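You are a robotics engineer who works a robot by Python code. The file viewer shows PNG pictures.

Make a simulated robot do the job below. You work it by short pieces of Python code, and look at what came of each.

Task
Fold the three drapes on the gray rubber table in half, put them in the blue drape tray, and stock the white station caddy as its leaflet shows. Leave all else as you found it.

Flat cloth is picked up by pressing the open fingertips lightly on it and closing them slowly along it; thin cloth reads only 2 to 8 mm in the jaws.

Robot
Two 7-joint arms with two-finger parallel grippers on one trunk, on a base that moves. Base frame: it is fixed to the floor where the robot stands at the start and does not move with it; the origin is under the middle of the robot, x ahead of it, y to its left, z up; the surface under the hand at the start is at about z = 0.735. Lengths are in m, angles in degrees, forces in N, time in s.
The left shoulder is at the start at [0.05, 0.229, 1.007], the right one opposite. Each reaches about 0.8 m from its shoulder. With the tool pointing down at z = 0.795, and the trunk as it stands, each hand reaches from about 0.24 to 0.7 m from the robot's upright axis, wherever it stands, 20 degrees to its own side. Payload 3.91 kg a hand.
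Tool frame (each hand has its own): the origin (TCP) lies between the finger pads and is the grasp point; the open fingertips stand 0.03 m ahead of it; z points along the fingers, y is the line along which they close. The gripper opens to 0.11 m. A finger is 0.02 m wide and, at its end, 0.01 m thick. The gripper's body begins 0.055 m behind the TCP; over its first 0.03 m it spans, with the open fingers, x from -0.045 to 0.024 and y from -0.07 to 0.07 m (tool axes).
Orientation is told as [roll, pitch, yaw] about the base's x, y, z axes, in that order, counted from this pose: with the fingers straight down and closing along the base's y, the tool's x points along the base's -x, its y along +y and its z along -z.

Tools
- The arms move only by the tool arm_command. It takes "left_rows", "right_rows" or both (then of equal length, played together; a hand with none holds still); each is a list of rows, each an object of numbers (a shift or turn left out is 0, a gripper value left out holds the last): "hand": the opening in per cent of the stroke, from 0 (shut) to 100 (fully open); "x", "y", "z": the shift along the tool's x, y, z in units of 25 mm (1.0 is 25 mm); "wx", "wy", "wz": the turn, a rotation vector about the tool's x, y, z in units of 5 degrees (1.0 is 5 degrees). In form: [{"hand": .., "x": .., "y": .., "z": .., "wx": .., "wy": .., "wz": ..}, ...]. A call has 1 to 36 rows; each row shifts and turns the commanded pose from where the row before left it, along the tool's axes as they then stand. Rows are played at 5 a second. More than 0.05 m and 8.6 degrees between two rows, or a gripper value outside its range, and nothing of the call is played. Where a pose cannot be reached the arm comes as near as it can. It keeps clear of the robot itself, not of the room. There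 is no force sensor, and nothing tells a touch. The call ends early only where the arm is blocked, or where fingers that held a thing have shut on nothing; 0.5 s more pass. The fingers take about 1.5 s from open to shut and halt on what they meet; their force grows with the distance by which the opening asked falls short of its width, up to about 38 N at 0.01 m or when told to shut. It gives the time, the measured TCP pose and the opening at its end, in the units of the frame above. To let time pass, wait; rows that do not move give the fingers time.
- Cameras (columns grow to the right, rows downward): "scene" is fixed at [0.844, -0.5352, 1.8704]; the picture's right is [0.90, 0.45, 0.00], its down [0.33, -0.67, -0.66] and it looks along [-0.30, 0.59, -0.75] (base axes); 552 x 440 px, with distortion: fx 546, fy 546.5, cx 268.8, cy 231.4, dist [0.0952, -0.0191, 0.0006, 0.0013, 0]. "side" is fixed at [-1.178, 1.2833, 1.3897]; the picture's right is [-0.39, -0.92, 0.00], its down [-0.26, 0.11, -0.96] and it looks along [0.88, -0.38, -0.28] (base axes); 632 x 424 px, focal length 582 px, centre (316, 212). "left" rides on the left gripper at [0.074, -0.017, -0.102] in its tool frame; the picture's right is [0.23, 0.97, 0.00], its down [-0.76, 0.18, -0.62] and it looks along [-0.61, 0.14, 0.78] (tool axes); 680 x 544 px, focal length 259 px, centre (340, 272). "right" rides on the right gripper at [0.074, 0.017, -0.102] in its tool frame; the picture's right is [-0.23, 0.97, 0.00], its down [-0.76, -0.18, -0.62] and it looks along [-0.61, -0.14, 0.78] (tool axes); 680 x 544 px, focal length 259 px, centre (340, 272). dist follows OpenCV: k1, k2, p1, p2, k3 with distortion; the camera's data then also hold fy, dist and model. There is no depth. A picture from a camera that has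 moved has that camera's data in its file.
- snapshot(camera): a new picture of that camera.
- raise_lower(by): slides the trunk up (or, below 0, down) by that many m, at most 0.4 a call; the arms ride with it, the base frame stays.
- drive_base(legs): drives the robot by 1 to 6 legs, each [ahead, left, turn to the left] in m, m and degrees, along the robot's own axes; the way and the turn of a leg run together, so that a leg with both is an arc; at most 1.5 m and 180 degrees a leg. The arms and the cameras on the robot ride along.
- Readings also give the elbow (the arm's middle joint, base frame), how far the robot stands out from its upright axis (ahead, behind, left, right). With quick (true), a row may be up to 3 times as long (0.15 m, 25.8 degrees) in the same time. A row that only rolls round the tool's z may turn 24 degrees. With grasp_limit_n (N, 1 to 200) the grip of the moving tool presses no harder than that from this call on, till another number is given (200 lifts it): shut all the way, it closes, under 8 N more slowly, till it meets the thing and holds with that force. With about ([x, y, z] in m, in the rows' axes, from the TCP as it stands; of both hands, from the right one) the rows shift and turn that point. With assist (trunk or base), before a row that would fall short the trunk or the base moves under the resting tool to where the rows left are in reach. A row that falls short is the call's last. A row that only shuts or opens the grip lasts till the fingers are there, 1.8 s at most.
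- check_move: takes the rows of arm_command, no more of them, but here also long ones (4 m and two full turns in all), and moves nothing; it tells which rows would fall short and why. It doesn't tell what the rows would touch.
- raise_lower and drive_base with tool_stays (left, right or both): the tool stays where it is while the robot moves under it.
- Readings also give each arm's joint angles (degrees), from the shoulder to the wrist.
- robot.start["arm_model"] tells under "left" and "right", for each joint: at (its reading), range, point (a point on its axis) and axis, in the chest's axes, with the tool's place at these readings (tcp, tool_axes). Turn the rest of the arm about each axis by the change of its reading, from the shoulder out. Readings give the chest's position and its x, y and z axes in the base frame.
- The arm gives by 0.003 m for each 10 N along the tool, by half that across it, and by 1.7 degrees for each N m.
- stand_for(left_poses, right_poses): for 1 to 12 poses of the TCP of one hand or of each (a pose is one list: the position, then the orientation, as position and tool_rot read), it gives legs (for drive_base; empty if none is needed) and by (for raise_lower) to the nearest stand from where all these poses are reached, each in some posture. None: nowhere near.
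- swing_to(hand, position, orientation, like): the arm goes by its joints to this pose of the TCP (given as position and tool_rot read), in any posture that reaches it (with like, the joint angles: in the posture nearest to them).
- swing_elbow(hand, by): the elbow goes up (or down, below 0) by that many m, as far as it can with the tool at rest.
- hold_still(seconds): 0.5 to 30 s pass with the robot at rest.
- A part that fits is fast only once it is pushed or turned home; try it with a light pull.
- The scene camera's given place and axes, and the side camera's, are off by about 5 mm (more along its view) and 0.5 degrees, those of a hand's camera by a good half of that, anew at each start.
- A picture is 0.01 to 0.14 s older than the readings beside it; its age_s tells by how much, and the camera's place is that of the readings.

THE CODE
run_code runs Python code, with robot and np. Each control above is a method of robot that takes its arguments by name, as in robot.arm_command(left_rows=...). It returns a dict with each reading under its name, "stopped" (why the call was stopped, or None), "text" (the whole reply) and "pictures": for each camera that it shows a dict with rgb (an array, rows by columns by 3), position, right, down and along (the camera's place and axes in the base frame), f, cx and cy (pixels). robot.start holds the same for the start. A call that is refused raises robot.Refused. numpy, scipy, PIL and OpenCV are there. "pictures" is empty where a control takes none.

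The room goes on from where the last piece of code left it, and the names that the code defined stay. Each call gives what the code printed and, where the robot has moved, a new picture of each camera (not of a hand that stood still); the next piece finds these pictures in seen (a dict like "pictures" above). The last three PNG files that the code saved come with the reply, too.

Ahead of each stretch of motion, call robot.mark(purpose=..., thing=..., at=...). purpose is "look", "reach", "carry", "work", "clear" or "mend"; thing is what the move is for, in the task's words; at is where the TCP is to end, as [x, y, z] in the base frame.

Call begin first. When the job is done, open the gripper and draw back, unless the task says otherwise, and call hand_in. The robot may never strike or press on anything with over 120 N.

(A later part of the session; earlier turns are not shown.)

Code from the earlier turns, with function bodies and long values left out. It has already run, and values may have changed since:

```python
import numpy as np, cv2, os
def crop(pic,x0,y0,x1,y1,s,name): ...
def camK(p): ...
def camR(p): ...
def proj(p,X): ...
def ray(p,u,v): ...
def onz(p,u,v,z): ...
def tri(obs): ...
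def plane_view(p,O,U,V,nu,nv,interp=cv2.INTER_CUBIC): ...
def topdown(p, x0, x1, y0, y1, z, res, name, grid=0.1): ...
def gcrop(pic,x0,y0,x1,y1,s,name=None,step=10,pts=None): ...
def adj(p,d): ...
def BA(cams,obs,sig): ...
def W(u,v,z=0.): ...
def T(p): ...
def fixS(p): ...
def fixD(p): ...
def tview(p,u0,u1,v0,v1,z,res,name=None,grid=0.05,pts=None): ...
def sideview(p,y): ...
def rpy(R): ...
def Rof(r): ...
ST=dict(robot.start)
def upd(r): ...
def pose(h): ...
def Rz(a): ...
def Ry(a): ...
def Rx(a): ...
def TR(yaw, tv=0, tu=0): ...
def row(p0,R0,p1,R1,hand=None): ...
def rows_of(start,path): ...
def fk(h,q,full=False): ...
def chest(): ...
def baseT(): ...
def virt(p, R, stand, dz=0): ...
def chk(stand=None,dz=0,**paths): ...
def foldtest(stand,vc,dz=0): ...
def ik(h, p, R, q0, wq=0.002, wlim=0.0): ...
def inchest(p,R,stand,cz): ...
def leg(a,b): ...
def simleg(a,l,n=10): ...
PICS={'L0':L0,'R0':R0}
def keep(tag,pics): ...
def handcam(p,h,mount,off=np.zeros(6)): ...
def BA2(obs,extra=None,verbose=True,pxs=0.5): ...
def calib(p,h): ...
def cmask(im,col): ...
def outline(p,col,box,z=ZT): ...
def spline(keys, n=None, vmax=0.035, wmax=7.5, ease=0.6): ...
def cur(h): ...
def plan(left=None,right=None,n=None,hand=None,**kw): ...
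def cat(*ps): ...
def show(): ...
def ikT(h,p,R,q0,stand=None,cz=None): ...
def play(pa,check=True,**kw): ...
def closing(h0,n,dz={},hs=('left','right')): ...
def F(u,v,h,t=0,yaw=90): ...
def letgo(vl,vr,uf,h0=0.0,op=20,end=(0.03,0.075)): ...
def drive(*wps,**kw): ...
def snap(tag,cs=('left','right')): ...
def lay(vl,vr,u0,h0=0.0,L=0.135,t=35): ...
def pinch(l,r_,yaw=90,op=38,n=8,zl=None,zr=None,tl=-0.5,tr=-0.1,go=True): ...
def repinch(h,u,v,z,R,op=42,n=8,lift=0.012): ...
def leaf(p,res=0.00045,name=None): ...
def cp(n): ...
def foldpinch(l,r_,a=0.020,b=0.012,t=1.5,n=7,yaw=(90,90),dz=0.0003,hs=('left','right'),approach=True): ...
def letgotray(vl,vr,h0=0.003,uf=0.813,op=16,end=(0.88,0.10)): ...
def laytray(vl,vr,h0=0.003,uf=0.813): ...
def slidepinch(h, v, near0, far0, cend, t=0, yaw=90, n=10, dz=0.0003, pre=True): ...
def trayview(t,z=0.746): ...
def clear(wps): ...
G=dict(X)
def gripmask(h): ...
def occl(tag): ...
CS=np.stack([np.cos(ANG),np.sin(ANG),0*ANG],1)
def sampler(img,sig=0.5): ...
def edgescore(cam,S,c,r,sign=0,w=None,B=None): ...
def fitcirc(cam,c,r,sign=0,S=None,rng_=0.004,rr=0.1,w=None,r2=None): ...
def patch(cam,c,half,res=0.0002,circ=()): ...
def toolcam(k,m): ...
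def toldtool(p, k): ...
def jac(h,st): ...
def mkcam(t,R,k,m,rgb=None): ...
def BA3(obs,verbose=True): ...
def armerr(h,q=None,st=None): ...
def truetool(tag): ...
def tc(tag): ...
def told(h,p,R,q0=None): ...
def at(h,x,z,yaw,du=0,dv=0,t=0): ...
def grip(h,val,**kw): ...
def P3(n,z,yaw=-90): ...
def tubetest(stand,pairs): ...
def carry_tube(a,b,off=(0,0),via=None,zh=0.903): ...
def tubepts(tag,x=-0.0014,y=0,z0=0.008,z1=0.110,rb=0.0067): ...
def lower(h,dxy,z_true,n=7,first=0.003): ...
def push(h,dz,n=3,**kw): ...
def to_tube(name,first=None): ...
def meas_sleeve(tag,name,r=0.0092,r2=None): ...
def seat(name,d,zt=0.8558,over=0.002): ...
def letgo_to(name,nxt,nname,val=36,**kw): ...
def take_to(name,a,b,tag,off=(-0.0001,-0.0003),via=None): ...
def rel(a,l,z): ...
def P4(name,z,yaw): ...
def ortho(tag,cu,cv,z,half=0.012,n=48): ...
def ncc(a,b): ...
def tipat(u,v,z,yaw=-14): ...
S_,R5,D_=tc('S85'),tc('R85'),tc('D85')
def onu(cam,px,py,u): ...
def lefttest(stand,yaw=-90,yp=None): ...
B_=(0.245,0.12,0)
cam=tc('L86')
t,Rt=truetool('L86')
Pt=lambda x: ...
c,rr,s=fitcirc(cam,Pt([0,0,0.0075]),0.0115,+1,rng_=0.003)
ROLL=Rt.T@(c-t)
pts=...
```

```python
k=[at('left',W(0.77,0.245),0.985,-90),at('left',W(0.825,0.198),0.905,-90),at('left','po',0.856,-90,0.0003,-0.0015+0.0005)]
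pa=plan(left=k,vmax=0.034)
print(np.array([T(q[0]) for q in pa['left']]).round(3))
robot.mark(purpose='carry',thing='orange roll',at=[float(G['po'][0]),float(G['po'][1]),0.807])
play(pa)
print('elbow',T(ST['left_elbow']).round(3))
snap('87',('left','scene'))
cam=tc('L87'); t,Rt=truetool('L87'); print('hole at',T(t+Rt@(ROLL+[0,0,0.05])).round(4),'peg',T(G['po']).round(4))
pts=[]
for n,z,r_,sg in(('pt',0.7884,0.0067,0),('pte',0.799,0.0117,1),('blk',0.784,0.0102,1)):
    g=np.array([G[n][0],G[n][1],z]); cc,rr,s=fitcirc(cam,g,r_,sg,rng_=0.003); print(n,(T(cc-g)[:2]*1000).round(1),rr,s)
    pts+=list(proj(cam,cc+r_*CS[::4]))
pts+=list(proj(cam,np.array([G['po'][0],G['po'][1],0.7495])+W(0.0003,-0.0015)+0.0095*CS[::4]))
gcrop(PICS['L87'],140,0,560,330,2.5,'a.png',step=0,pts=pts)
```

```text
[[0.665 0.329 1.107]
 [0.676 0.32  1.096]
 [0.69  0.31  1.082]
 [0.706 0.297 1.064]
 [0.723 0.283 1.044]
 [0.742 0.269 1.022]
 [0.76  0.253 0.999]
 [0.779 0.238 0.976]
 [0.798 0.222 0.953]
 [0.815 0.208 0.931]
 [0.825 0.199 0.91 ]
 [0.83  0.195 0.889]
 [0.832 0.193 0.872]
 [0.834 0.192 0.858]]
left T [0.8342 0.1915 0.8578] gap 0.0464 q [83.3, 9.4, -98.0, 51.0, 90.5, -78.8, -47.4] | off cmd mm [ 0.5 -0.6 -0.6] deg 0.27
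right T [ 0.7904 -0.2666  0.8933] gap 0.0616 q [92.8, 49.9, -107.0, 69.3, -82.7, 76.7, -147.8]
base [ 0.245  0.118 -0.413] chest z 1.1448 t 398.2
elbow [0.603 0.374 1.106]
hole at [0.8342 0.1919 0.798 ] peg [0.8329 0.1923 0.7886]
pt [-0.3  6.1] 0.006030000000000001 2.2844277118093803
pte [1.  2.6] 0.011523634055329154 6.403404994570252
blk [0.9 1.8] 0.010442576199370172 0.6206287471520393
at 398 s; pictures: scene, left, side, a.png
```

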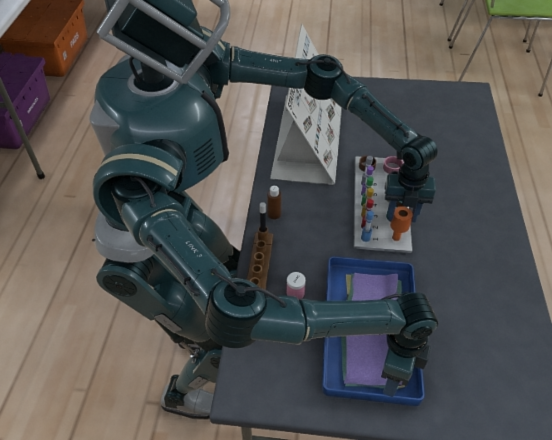

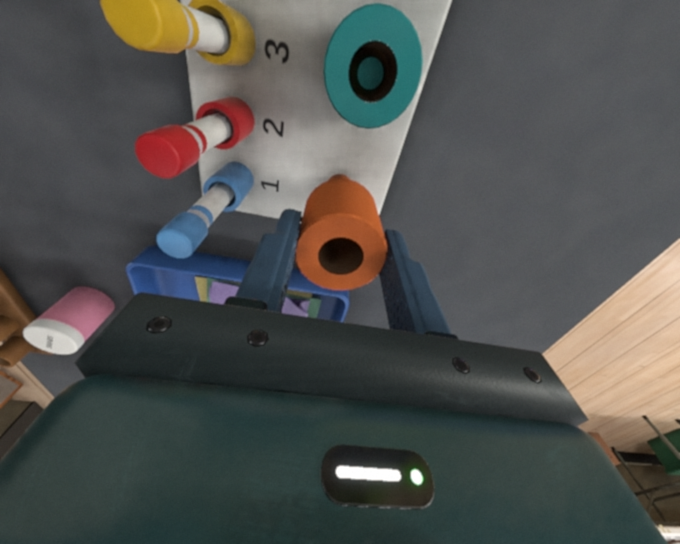

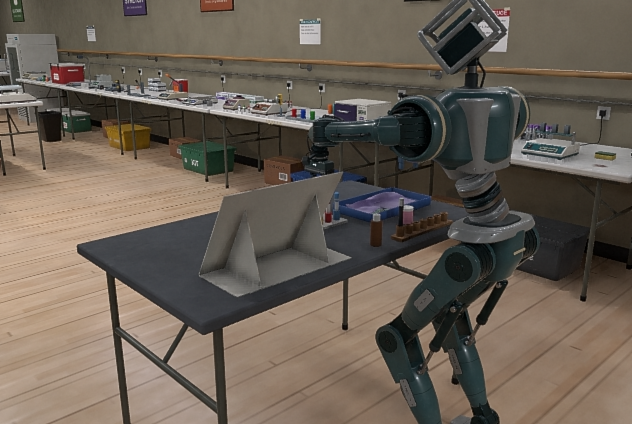

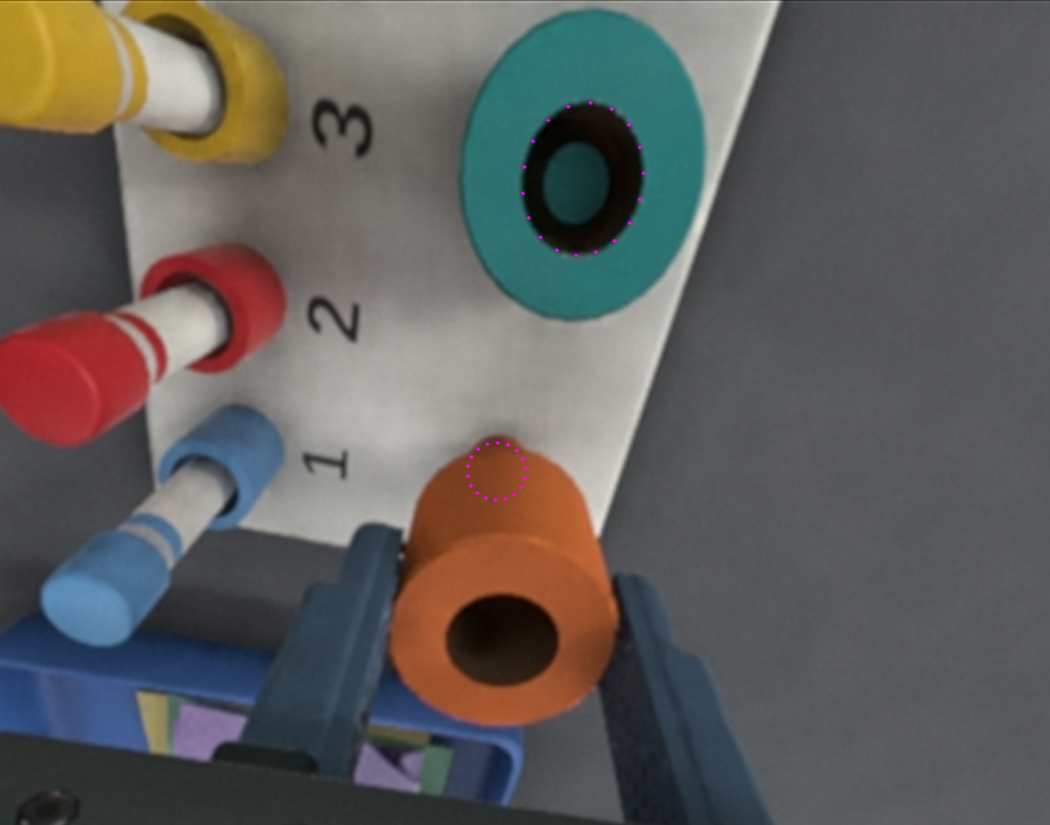

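```python
pa=lower('left',W(-0.0006,0.0005)[:2],0.8054,n=6,first=0.003)
robot.mark(purpose='carry',thing='orange roll',at=[float(x) for x in pa['left'][-1][0]])
play(pa)
off=(pose('left')[0]-cur('left')[0])[2]
snap('88',('left','scene'))
cam=tc('L88'); t,Rt=truetool('L88'); print(T(t),off,'elbow',T(ST['left_elbow']).round(3))
c=t+Rt@ROLL
gcrop(PICS['L88'],240,130,440,330,4,'a.png',step=0,pts=list(proj(cam,c+0.0115*CS[::4]))+list(proj(cam,c+0.0235*CS[::2])))
if off<0.004:
    robot.mark(purpose='clear',thing='orange roll',at=[float(x) for x in cur('left')[0]])
    grip('left',56)
```

```text
left T [0.8332 0.1921 0.8099] gap 0.0464 q [78.2, 7.3, -98.3, 46.1, 88.1, -74.9, -49.5] | off cmd mm [ 0.2 -0.5  1.6] deg 0.30
right T [ 0.7903 -0.2666  0.8934] gap 0.0616 q [92.8, 49.9, -107.0, 69.3, -82.7, 76.7, -147.8]
base [ 0.245  0.118 -0.413] chest z 1.1448 t 399.8
[0.83269141 0.19266959 0.80775388] 0.001612500331054978 elbow [0.6   0.364 1.079]
left T [0.8332 0.1921 0.8079] gap 0.0616 q [78.0, 7.2, -98.3, 45.8, 88.1, -74.8, -49.7] | off cmd mm [ 0.2 -0.5 -0.4] deg 0.27
right T [ 0.7903 -0.2666  0.8933] gap 0.0616 q [92.8, 49.9, -107.0, 69.3, -82.7, 76.7, -147.8]
base [ 0.245  0.118 -0.419] chest z 1.1448 t 400.8
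at 401 s; pictures: scene, left, side, a.png
```

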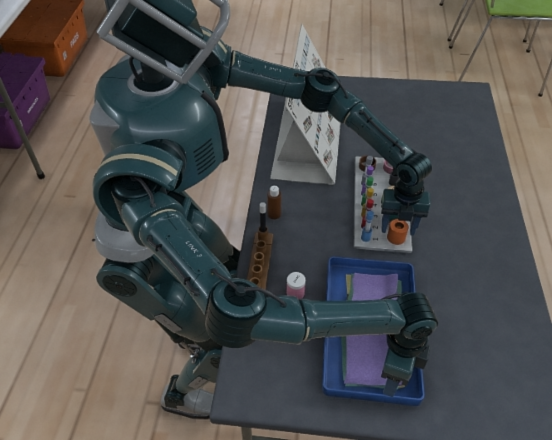

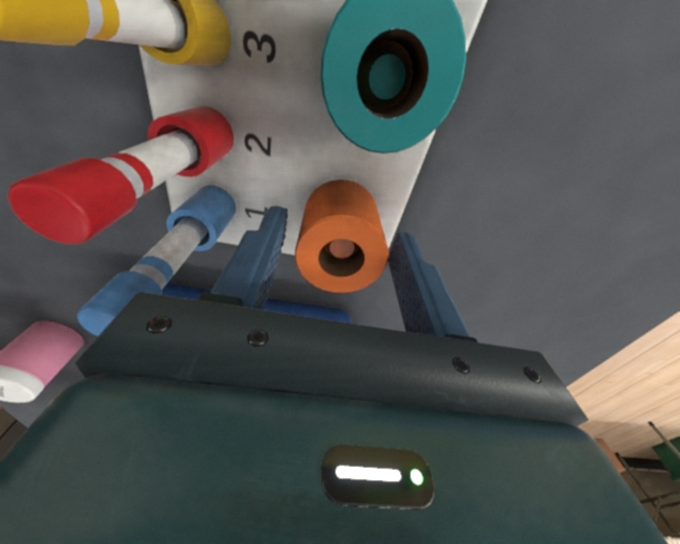

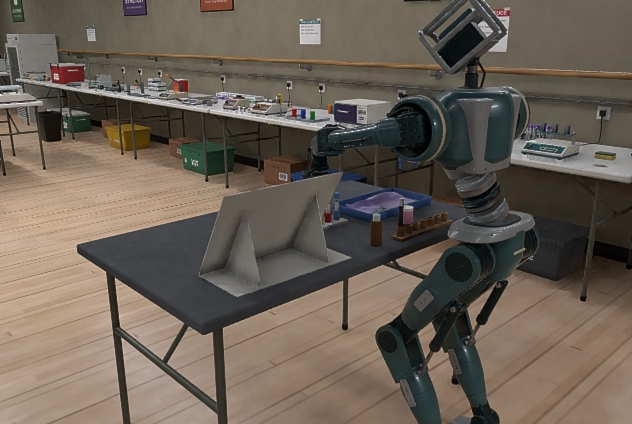

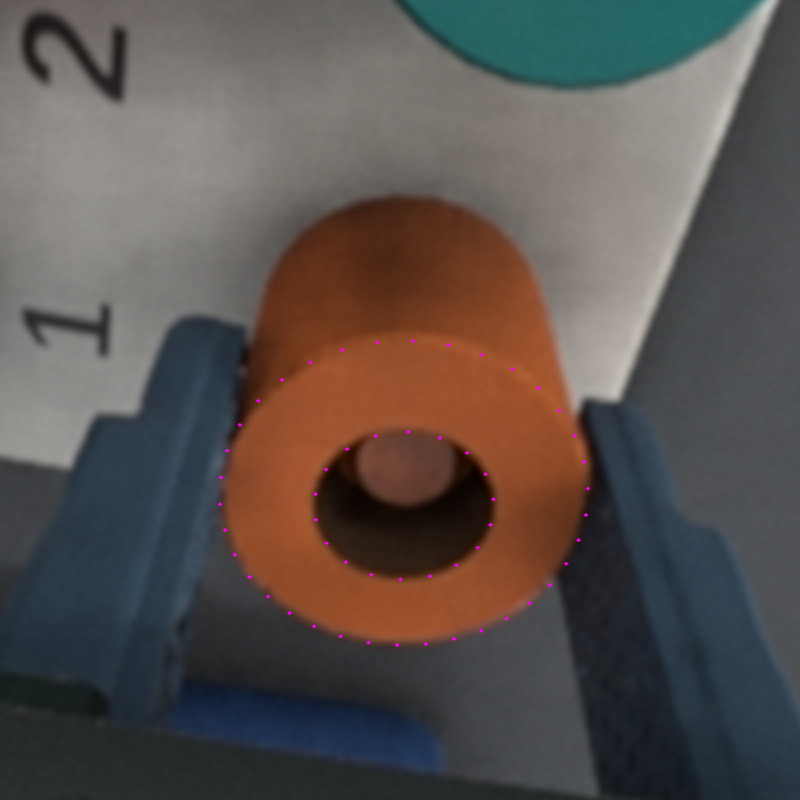

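```python
p,R=cur('left'); a=T(p)
k=[(p+[0,0,0.05],R),at('left',W(a[0]-0.012,a[1]-0.03),0.893,-90),at('left',W(0.70,0.07),0.893,-90),at('left',W(0.60,0.003),0.868,-90),at('left','jar',0.842,-90)]
pa=plan(left=k,vmax=0.034)
pa['left']=[(q[0],q[1],64 if i==5 else None) for i,q in enumerate(pa['left'])]
print(np.array([T(q[0]) for q in pa['left']]).round(3))
robot.mark(purpose='reach',thing='swab jar',at=[float(G['jar'][0]),float(G['jar'][1]),0.803])
play(pa)
print('elbow',T(ST['left_elbow']).round(3))
snap('89',('left','scene'))
cam=tc('L89'); c,rr,s=fitcirc(cam,np.array(G['jar'],float),0.0225,-1,rng_=0.005)
t,Rt=truetool('L89'); print(T(c).round(4),rr,s,'tool',T(t).round(4),'in tool',(Rt.T@(c-t)).round(4))
gcrop(PICS['L89'],240,100,440,300,4,'a.png',step=0,pts=list(proj(cam,c+rr*CS[::2]))+list(proj(cam,np.array([c[0],c[1],0.7355])+0.0215*CS[::2])))
```

```text
[[ 0.833  0.193  0.821]
 [ 0.833  0.193  0.837]
 [ 0.833  0.193  0.856]
 [ 0.83   0.185  0.878]
 [ 0.822  0.165  0.895]
 [ 0.809  0.147  0.895]
 [ 0.786  0.128  0.895]
 [ 0.758  0.109  0.895]
 [ 0.728  0.089  0.895]
 [ 0.7    0.071  0.895]
 [ 0.674  0.053  0.893]
 [ 0.649  0.036  0.888]
 [ 0.627  0.021  0.881]
 [ 0.61   0.01   0.874]
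 [ 0.597  0.002  0.866]
 [ 0.589 -0.003  0.854]
 [ 0.583 -0.006  0.843]]
left T [ 0.5835 -0.0073  0.8428] gap 0.0703 q [82.0, -7.4, -102.8, 87.0, 82.7, -78.3, 6.7] | off cmd mm [ 0.4 -0.8 -0.5] deg 0.18
right T [ 0.7904 -0.2666  0.8932] gap 0.0616 q [92.7, 50.0, -106.8, 69.3, -82.8, 76.7, -147.8]
base [ 0.245  0.118 -0.413] chest z 1.145 t 404.6
elbow [0.597 0.284 1.098]
[ 0.5819 -0.0063  0.7954] 0.022257135492103574 5.5410638157548515 tool [ 0.5824 -0.0072  0.8415] in tool [ 0.0007 -0.0006  0.0461]
at 405 s; pictures: scene, left, side, a.png
```

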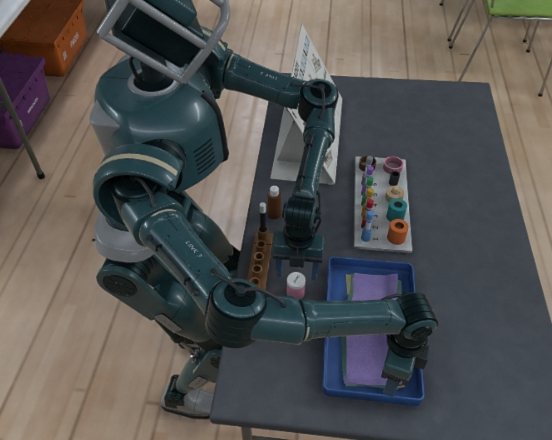

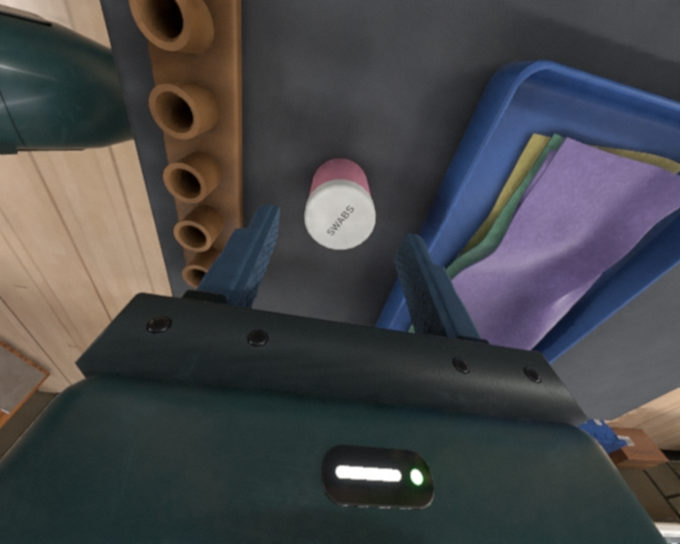

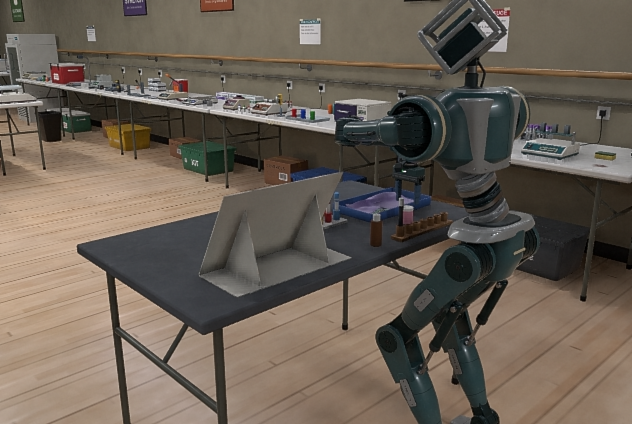

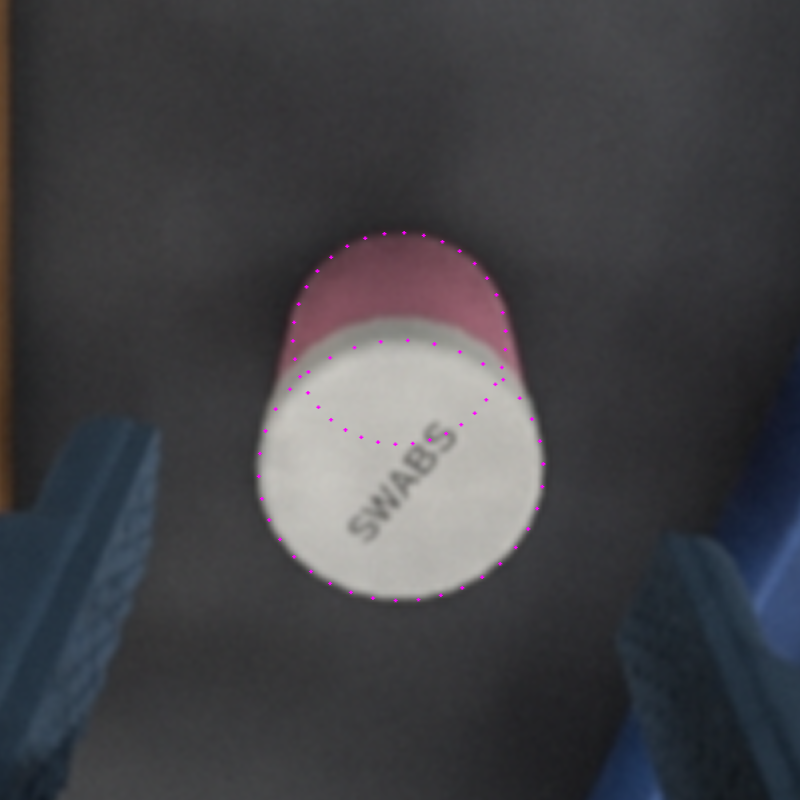

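```python
pa=lower('left',(c-t)[:2],0.803,n=4,first=0.006)
robot.mark(purpose='reach',thing='swab jar',at=[float(x) for x in pa['left'][-1][0]])
play(pa)
grip('left',0,grasp_limit_n=14)
snap('90',('left',))
t,Rt=truetool('L90'); cam=tc('L90')
c,rr,s=fitcirc(cam,c,0.0223,-1,rng_=0.003); JAR=Rt.T@(c-t); print('in tool',JAR.round(4),rr,s,T(t)); HB=t[2]-0.7355
gcrop(PICS['L90'],240,130,440,330,4,'b.png',step=0,pts=list(proj(cam,c+rr*CS[::2]))+list(proj(cam,np.array([c[0],c[1],0.7355])+0.0218*CS[::2])))
assert 0.041<ST['left_finger_gap']<0.047 and np.hypot(*JAR[:2])<0.003
p,R=cur('left'); o=T(TR(-90)@np.array([JAR[0],JAR[1],0]))
k=[(p+[0,0,0.03],R),at('left',W(0.625,0.07),0.905,-90),at('left',W(0.70,0.21),0.94,-90),at('left',W(0.795,0.39),0.935,-90),at('left',W(0.828,0.461),0.885,-90),at('left','pink',0.7704+0.009+HB,-90,-o[0],-o[1]+0.001)]
pa=plan(left=k,vmax=0.034)
print(np.array([T(q[0]) for q in pa['left']]).round(3))
robot.mark(purpose='carry',thing='swab jar',at=[float(G['pink'][0]),float(G['pink'][1]),0.817])
play(pa)
print('elbow',T(ST['left_elbow']).round(3))
snap('91',('left','scene'))
cam=tc('L91'); t,Rt=truetool('L91'); print('jar foot at',T(t+Rt@np.array([JAR[0],JAR[1],HB])).round(4),'ring',T(G['pink']).round(4))
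pts=[]
for n,r_,r2 in(('brn',0.0218,0.0245),('pink',0.025,0.028)):
    g=np.array(G[n],float); cc,rr,s=fitcirc(cam,g,r_,0,rng_=0.003,r2=r2); print(n,(T(cc-g)[:2]*1000).round(1),rr,s)
    pts+=list(proj(cam,g+r_*CS[::2]))+list(proj(cam,g+r2*CS[::2]))
gcrop(PICS['L91'],190,110,430,310,4.5,'a.png',step=0,pts=pts)
```

```text
left T [ 0.5827 -0.006   0.8042] gap 0.0703 q [78.7, -8.3, -106.8, 84.2, 80.2, -74.4, 6.1] | off cmd mm [ 0.1 -0.3 -0.5] deg 0.18
right T [ 0.7904 -0.2666  0.8932] gap 0.0616 q [92.6, 49.9, -106.8, 69.3, -82.8, 76.7, -147.8]
base [ 0.245  0.118 -0.413] chest z 1.1453 t 405.9
left T [ 0.5827 -0.0061  0.8043] gap 0.0437 q [78.7, -8.3, -106.8, 84.2, 80.1, -74.4, 6.1] | off cmd mm [ 0.  -0.4 -0.4] deg 0.18
right T [ 0.7903 -0.2666  0.8933] gap 0.0616 q [92.6, 49.9, -106.8, 69.3, -82.8, 76.7, -147.8]
base [ 0.245  0.117 -0.413] chest z 1.1453 t 408.6
in tool [-0.0003  0.0004  0.0079] 0.021848325120931513 4.609290517801439 [ 0.58151425 -0.00620259  0.80329266]
[[ 0.583 -0.006  0.817]
 [ 0.583 -0.006  0.831]
 [ 0.583 -0.004  0.844]
 [ 0.588  0.004  0.859]
 [ 0.597  0.019  0.875]
 [ 0.608  0.04   0.89 ]
 [ 0.621  0.063  0.903]
 [ 0.633  0.085  0.913]
 [ 0.647  0.11   0.922]
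 [ 0.661  0.137  0.93 ]
 [ 0.676  0.165  0.937]
 [ 0.691  0.194  0.941]
 [ 0.707  0.223  0.942]
 [ 0.723  0.253  0.942]
 [ 0.739  0.283  0.941]
 [ 0.754  0.312  0.941]
 [ 0.769  0.339  0.94 ]
 [ 0.782  0.365  0.939]
 [ 0.794  0.389  0.937]
 [ 0.805  0.412  0.932]
 [ 0.816  0.434  0.919]
 [ 0.824  0.45   0.904]
 [ 0.828  0.46   0.89 ]
 [ 0.829  0.465  0.876]
 [ 0.83   0.468  0.862]
 [ 0.83   0.469  0.85 ]]
left T [0.8304 0.468  0.8499] gap 0.0437 q [82.0, 40.3, -97.1, 55.7, 92.0, -76.5, -73.9] | off cmd mm [ 0.2 -0.8  0.3] deg 0.21
right T [ 0.7903 -0.2666  0.8932] gap 0.0616 q [92.5, 49.9, -106.8, 69.3, -82.8, 76.6, -147.9]
base [ 0.245  0.118 -0.413] chest z 1.1461 t 414.3
elbow [0.545 0.53  1.109]
jar foot at [0.8308 0.4688 0.7796] ring [0.8304 0.4671 0.7704]
brn [1.5 0.5] 0.02188794924170679 6.994871526731142
pink [ 1.5 -0.2] 0.024878908386213452 5.545124362944346
at 414 s; pictures: scene, left, side, b.png, a.png
```

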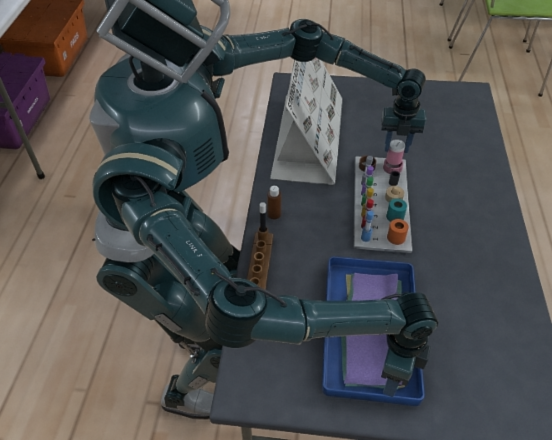

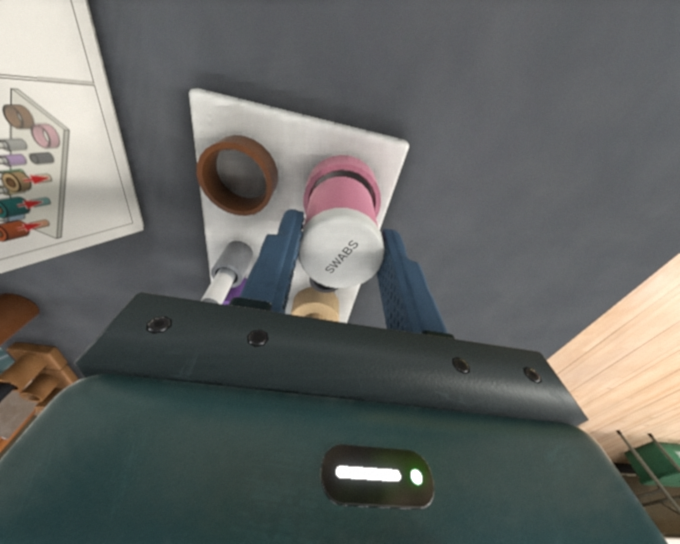

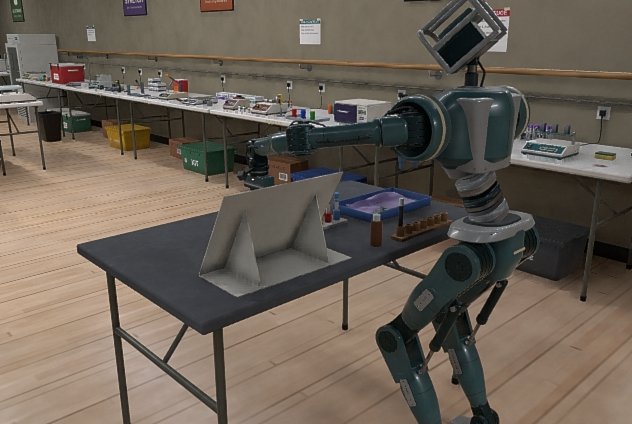

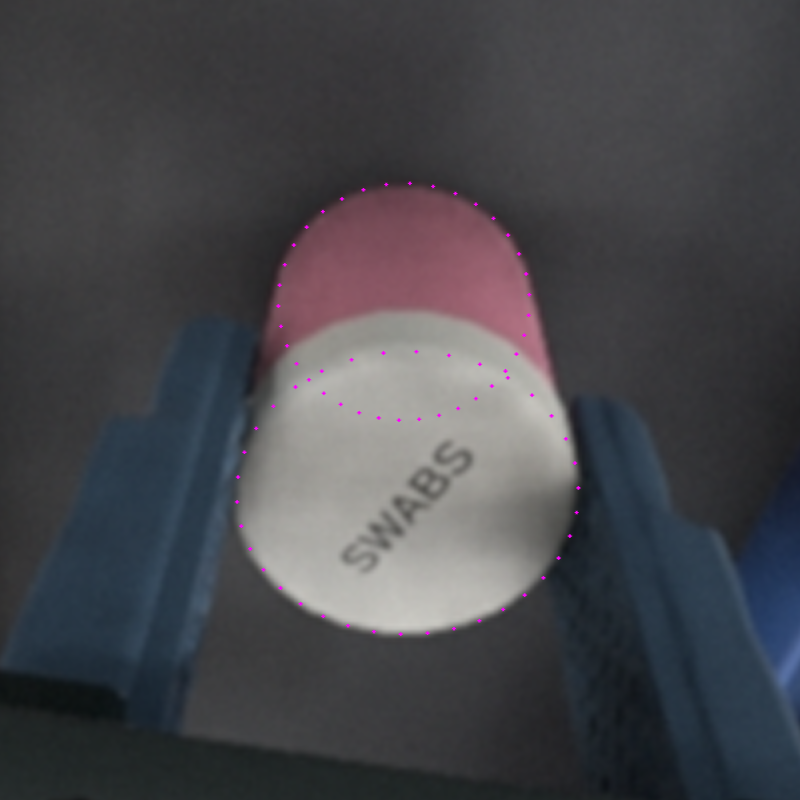

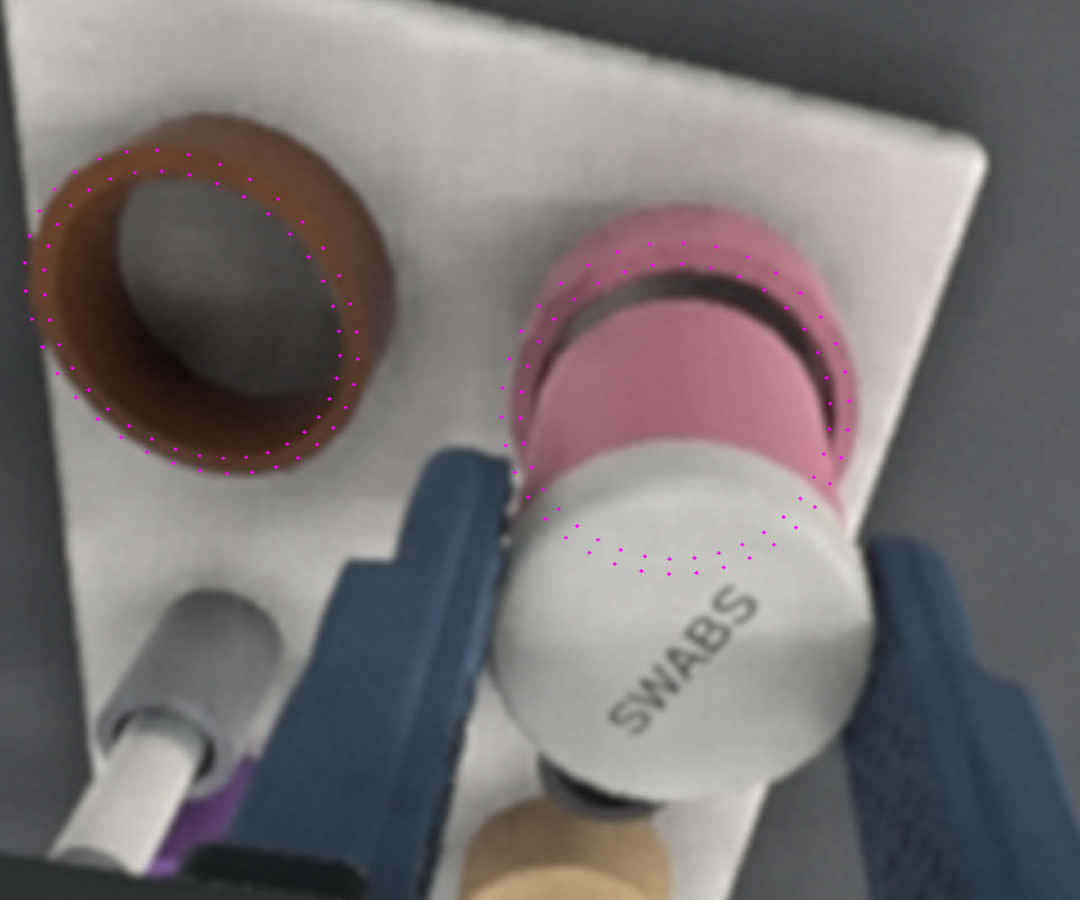

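```python
pa=lower('left',W(0.0011,-0.0012)[:2],0.7495+HB-0.002,n=5,first=0.003)
robot.mark(purpose='carry',thing='swab jar',at=[float(x) for x in pa['left'][-1][0]])
play(pa)
off=(pose('left')[0]-cur('left')[0])[2]
snap('92',('left','scene','side'))
cam=tc('L92'); t,Rt=truetool('L92'); print(T(t),'foot z',t[2]-HB,off,'elbow',T(ST['left_elbow']).round(3))
c=t+Rt@JAR
gcrop(PICS['L92'],240,130,440,330,4,'a.png',step=0,pts=list(proj(cam,c+0.0219*CS[::2])))
gcrop(PICS['D92'],190,90,430,280,4,'b.png',step=0)
if off<0.004:
    robot.mark(purpose='clear',thing='swab jar',at=[float(x) for x in cur('left')[0]])
    grip('left',54)
```

```text
left T [0.8312 0.4674 0.8197] gap 0.0437 q [78.6, 38.3, -96.6, 52.2, 91.4, -73.7, -75.2] | off cmd mm [-0.1 -0.2  2.1] deg 0.15
right T [ 0.7902 -0.2667  0.8934] gap 0.0616 q [92.5, 49.9, -106.8, 69.3, -82.8, 76.6, -147.9]
base [ 0.244  0.118 -0.413] chest z 1.1462 t 415.6
[0.83065258 0.46816117 0.81730443] foot z 0.7495117757854513 0.0021259542015337196 elbow [0.548 0.521 1.093]
left T [0.831  0.4669 0.8175] gap 0.0597 q [78.4, 38.2, -96.7, 52.0, 91.4, -73.5, -75.3] | off cmd mm [-0.3 -0.7 -0.1] deg 0.15
right T [ 0.7903 -0.2666  0.8932] gap 0.0616 q [92.5, 49.9, -106.8, 69.3, -82.8, 76.6, -147.9]
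base [ 0.244  0.118 -0.413] chest z 1.146 t 416.2
at 416 s; pictures: scene, left, side, a.png, b.png
```

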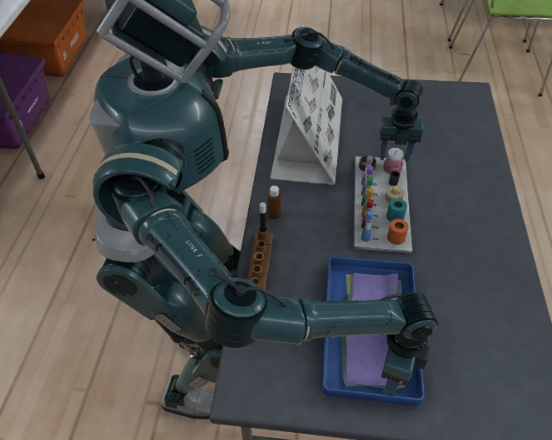

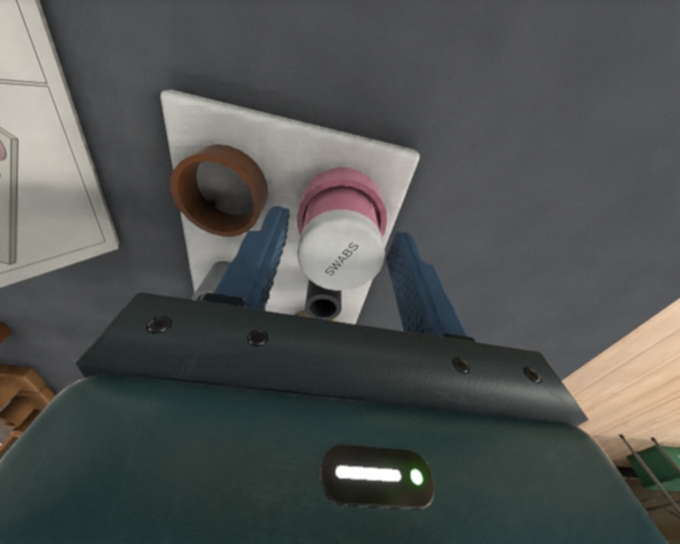

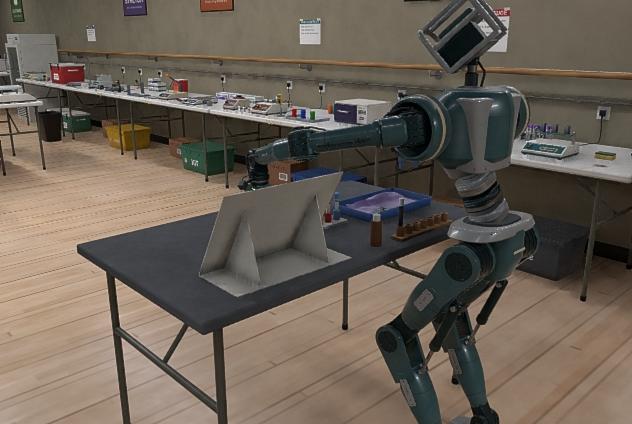

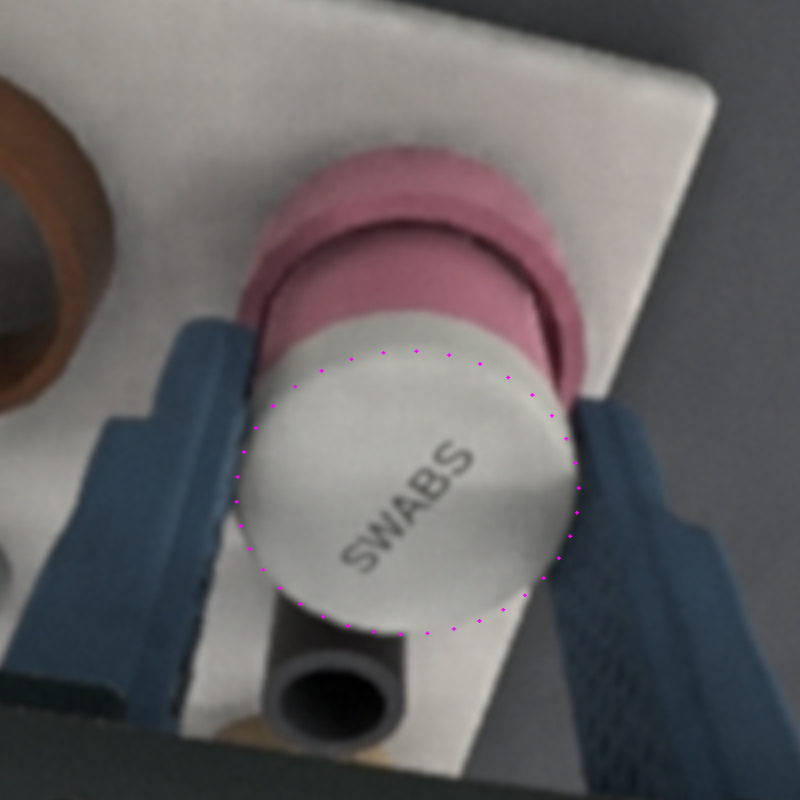

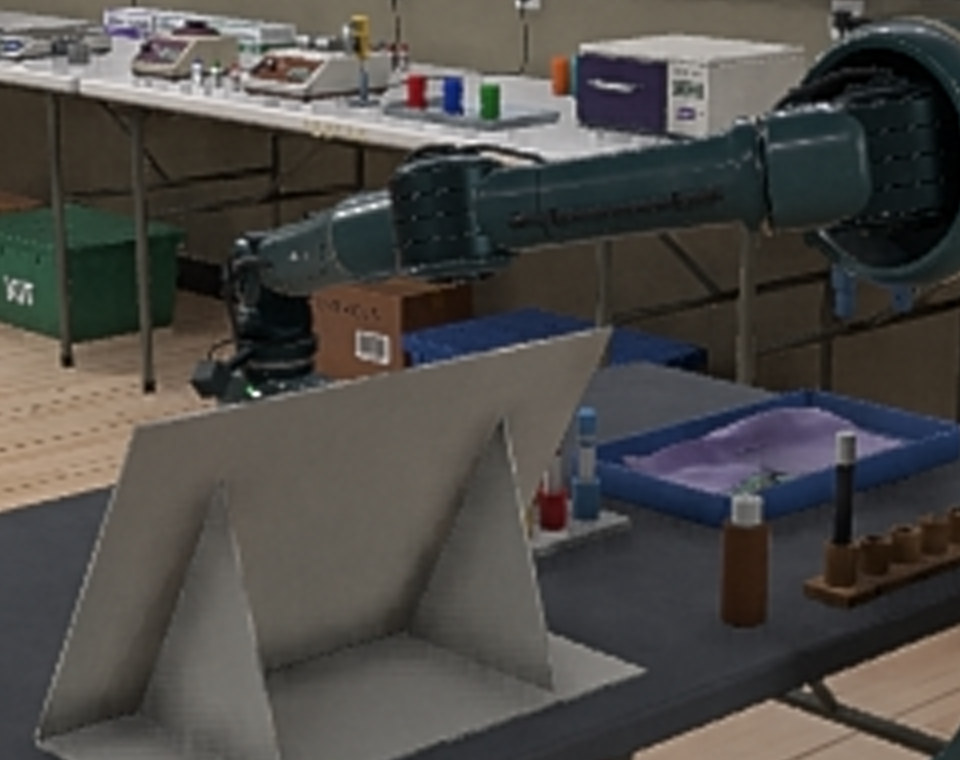

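```python
p,R=cur('left'); a=T(p)
k=[(p+[0,0,0.04],R),at('left',W(a[0]-0.015,a[1]-0.025),0.90,-90),at('left',W(0.73,0.34),0.92,-90),at('left',W(0.63,0.268),0.92,-90),at('left',W(0.53,0.253),0.908,-90),at('left','bot',0.886,-90,0,0.0008)]
pa=plan(left=k,vmax=0.032)
pa['left']=[(q[0],q[1],44 if i==5 else None) for i,q in enumerate(pa['left'])]
print(np.array([T(q[0]) for q in pa['left']]).round(3))
robot.mark(purpose='reach',thing='brown bottle',at=[float(G['bot'][0]),float(G['bot'][1]),0.851])
play(pa)
print('elbow',T(ST['left_elbow']).round(3))
snap('93',('left','scene','side'))
cam=tc('L93'); c,rr,s=fitcirc(cam,np.array(G['bot'],float),0.0115,-1,rng_=0.005)
t,Rt=truetool('L93'); print(T(c).round(4),rr,s,'tool',T(t).round(4),'in tool',(Rt.T@(c-t)).round(4))
gcrop(PICS['L93'],260,120,420,280,5,'a.png',step=0,pts=list(proj(cam,c+rr*CS[::2]))+list(proj(cam,np.array([c[0],c[1],0.7355])+0.017*CS[::2]))+list(proj(cam,np.array([c[0],c[1],0.818])+0.017*CS[::2])))
gcrop(PICS['D93'],190,90,460,280,4,'b.png',step=0)
```

```text
IK short left [0.5   0.253 0.886] 4.3
[[0.831 0.468 0.829]
 [0.831 0.468 0.843]
 [0.831 0.468 0.86 ]
 [0.827 0.461 0.881]
 [0.819 0.447 0.899]
 [0.809 0.432 0.907]
 [0.793 0.412 0.913]
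 [0.774 0.388 0.918]
 [0.752 0.363 0.921]
 [0.729 0.34  0.922]
 [0.706 0.318 0.922]
 [0.681 0.297 0.922]
 [0.656 0.28  0.922]
 [0.63  0.269 0.922]
 [0.604 0.263 0.92 ]
 [0.578 0.259 0.918]
 [0.555 0.256 0.914]
 [0.535 0.254 0.91 ]
 [0.52  0.254 0.904]
 [0.509 0.254 0.895]
 [0.501 0.254 0.887]]
left T [0.5007 0.2527 0.8874] gap 0.0479 q [86.2, 44.3, -104.4, 142.4, 74.7, -82.1, 10.1] | off cmd mm [-0.  -1.   0.4] deg 0.16
right T [ 0.7903 -0.2666  0.8933] gap 0.0616 q [92.6, 49.9, -106.8, 69.3, -82.8, 76.6, -147.8]
base [ 0.245  0.117 -0.413] chest z 1.1455 t 421.0
elbow [0.533 0.547 1.125]
[0.5004 0.2515 0.8378] 0.011521029043008325 5.17129356314275 tool [0.5001 0.253  0.8866] in tool [-0.0014  0.0001  0.0488]
at 421 s; pictures: scene, left, side, a.png, b.png
```

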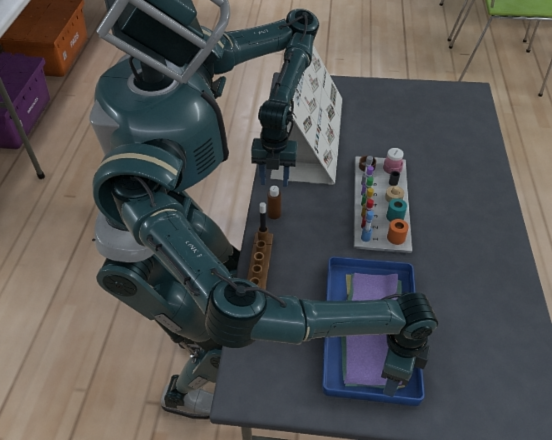

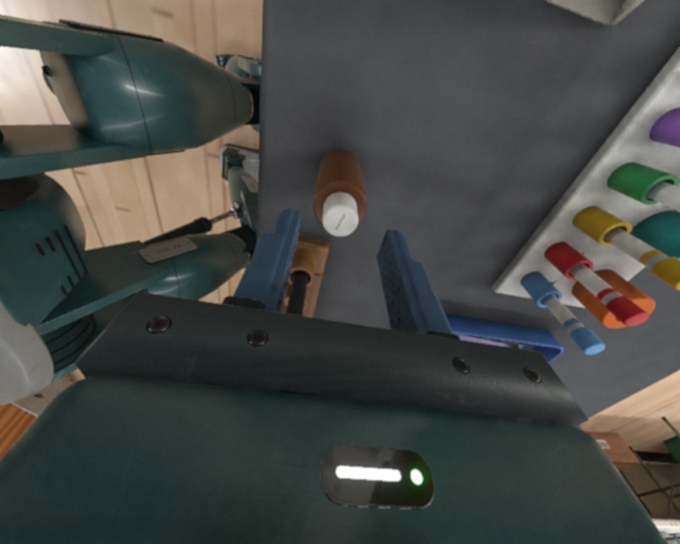

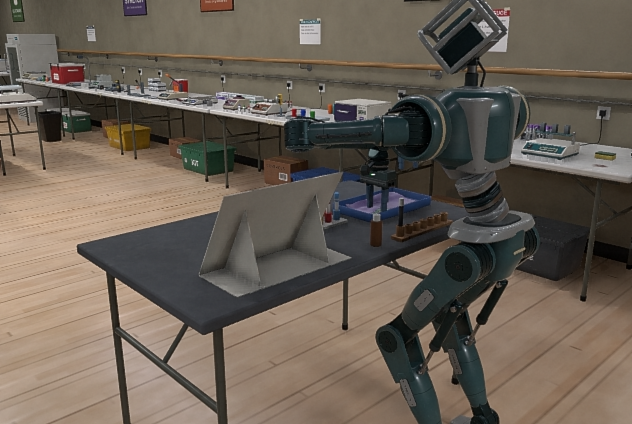

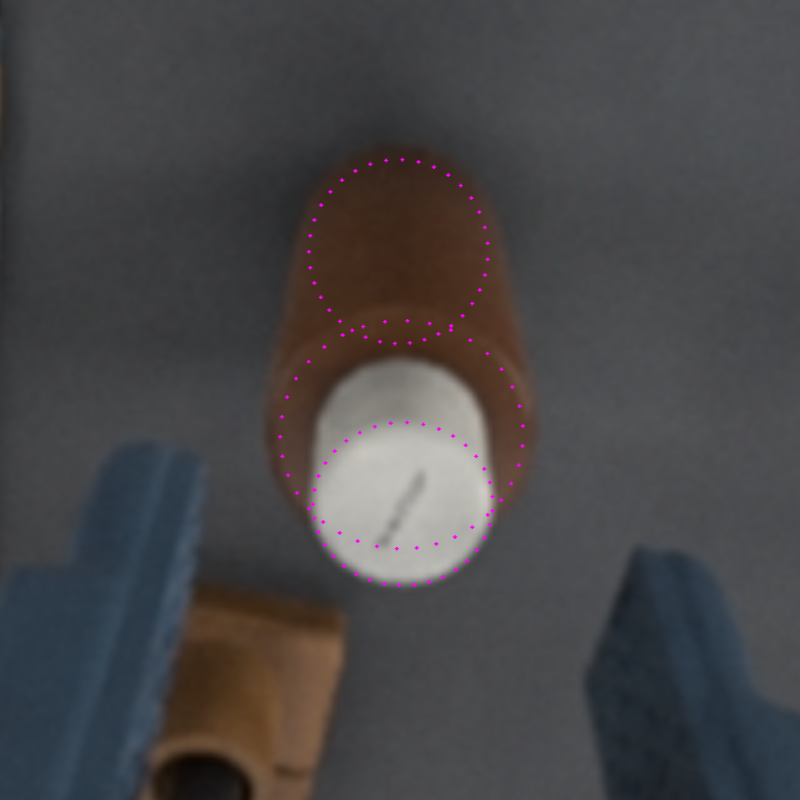

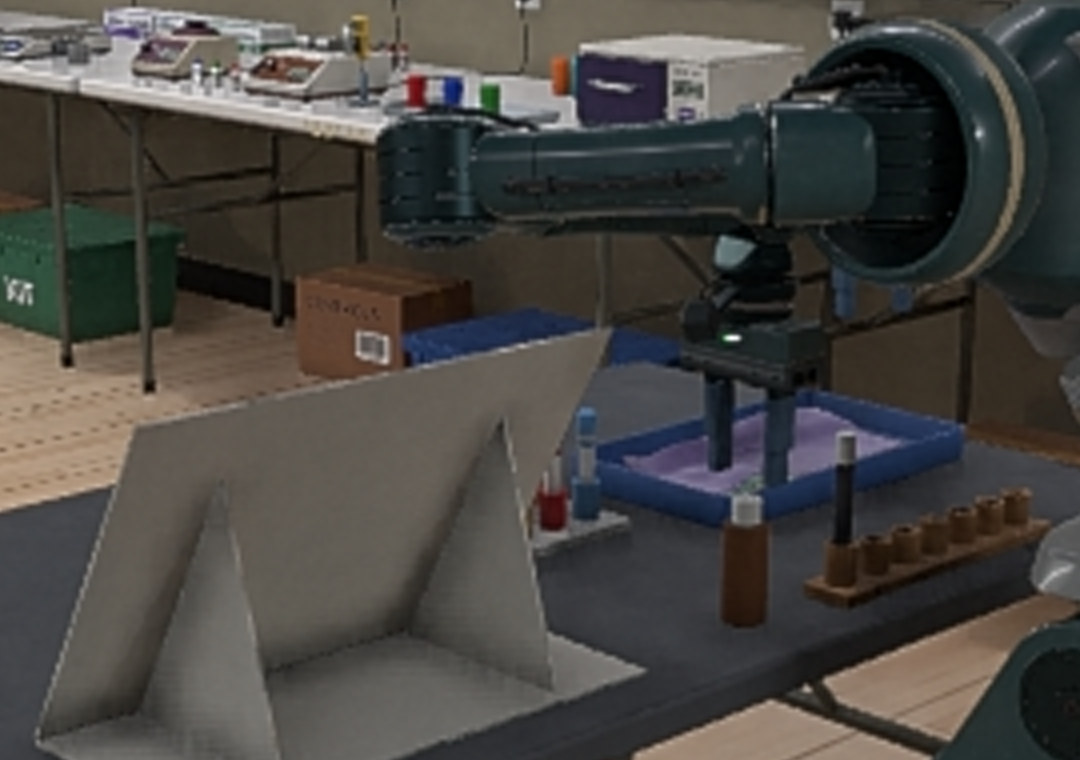

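```python
pa=lower('left',(c-t)[:2],0.8515,n=4,first=0.006)
robot.mark(purpose='reach',thing='brown bottle',at=[float(x) for x in pa['left'][-1][0]])
play(pa)
grip('left',0,grasp_limit_n=16)
print('elbow',T(ST['left_elbow']).round(3))
snap('94',('left',))
t,Rt=truetool('L94'); cam=tc('L94')
c,rr,s=fitcirc(cam,c,0.0115,-1,rng_=0.003); BOT=Rt.T@(c-t); print('in tool',BOT.round(4),rr,s,T(t)); HB=t[2]-0.7355
gcrop(PICS['L94'],260,140,420,300,5,'b.png',step=0,pts=list(proj(cam,c+rr*CS[::2]))+list(proj(cam,np.array([c[0],c[1],0.7355])+0.019*CS[::2])))
assert 0.020<ST['left_finger_gap']<0.025 and np.hypot(*BOT[:2])<0.003
p,R=cur('left'); o=T(TR(-90)@np.array([BOT[0],BOT[1],0]))
k=[(p+W(0.004,0,0.025),R),at('left',W(0.595,0.272),0.945,-90),at('left',W(0.68,0.36),0.98,-90),at('left',W(0.73,0.445),0.975,-90),at('left',W(0.7545,0.4655),0.935,-90),at('left','brn',0.7704+0.009+HB,-90,-o[0]+0.001,-o[1]+0.0005)]
pa=plan(left=k,vmax=0.03)
print(np.array([T(q[0]) for q in pa['left']]).round(3))
robot.mark(purpose='carry',thing='brown bottle',at=[float(G['brn'][0]),float(G['brn'][1]),0.8655])
play(pa)
print('elbow',T(ST['left_elbow']).round(3))
snap('95',('left','scene'))
cam=tc('L95'); t,Rt=truetool('L95'); foot=t+Rt@np.array([BOT[0],BOT[1],HB]); print('foot at',T(foot).round(4),'ring',T(G['brn']).round(4))
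pts=list(proj(cam,foot+0.019*CS[::2]))
for n,r_,r2 in(('brn',0.0218,0.0245),('pink',0.025,0.028)):
    g=np.array(G[n],float); cc,rr,s=fitcirc(cam,g,r_,0,rng_=0.003,r2=r2); print(n,(T(cc-g)[:2]*1000).round(1),rr,s)
    pts+=list(proj(cam,cc+r2*CS[::2]))
gcrop(PICS['L95'],280,120,480,290,5,'a.png',step=0,pts=pts)
```

```text
left T [0.5013 0.2515 0.8517] gap 0.0479 q [81.4, 43.3, -108.2, 139.6, 67.2, -79.8, 10.1] | off cmd mm [ 0.2 -0.8 -0.1] deg 0.16
right T [ 0.7903 -0.2666  0.8932] gap 0.0616 q [92.6, 49.9, -106.8, 69.3, -82.8, 76.6, -147.8]
base [ 0.245  0.118 -0.413] chest z 1.1455 t 422.3
left T [0.5013 0.2515 0.8517] gap 0.0220 q [81.4, 43.3, -108.2, 139.6, 67.1, -79.8, 10.1] | off cmd mm [ 0.2 -0.8 -0.1] deg 0.16
right T [ 0.7903 -0.2666  0.8933] gap 0.0616 q [92.6, 49.9, -106.8, 69.3, -82.8, 76.6, -147.8]
base [ 0.245  0.117 -0.413] chest z 1.1455 t 424.1
elbow [0.532 0.543 1.104]
in tool [-0.0006  0.0007  0.0132] 0.011210665242500778 4.115444019692315 [0.50043732 0.2516532  0.85104417]
[[0.502 0.252 0.863]
 [0.505 0.252 0.875]
 [0.51  0.253 0.888]
 [0.522 0.255 0.902]
 [0.54  0.258 0.916]
 [0.563 0.263 0.929]
 [0.586 0.27  0.942]
 [0.607 0.279 0.953]
 [0.627 0.295 0.964]
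 [0.646 0.317 0.973]
 [0.665 0.341 0.98 ]
 [0.682 0.364 0.982]
 [0.697 0.39  0.981]
 [0.711 0.416 0.98 ]
 [0.723 0.438 0.978]
 [0.736 0.451 0.973]
 [0.749 0.461 0.955]
 [0.754 0.466 0.937]
 [0.755 0.467 0.922]
 [0.755 0.468 0.908]
 [0.755 0.468 0.897]]
left T [0.7559 0.4677 0.8976] gap 0.0217 q [88.1, 56.5, -97.5, 84.5, 90.1, -80.6, -61.3] | off cmd mm [ 0.4 -0.4  0.5] deg 0.21
right T [ 0.7903 -0.2665  0.8933] gap 0.0616 q [92.7, 50.0, -106.6, 69.3, -82.9, 76.8, -147.8]
base [ 0.245  0.118 -0.413] chest z 1.1439 t 428.8
elbow [0.486 0.592 1.135]
foot at [0.7573 0.4678 0.78  ] ring [0.7552 0.4665 0.7704]
brn [1.9 0. ] 0.022100518712904103 6.218120998930163
pink [ 2.2 -0.2] 0.024879348539302286 5.850188261882344
at 429 s; pictures: scene, left, side, b.png, a.png
```

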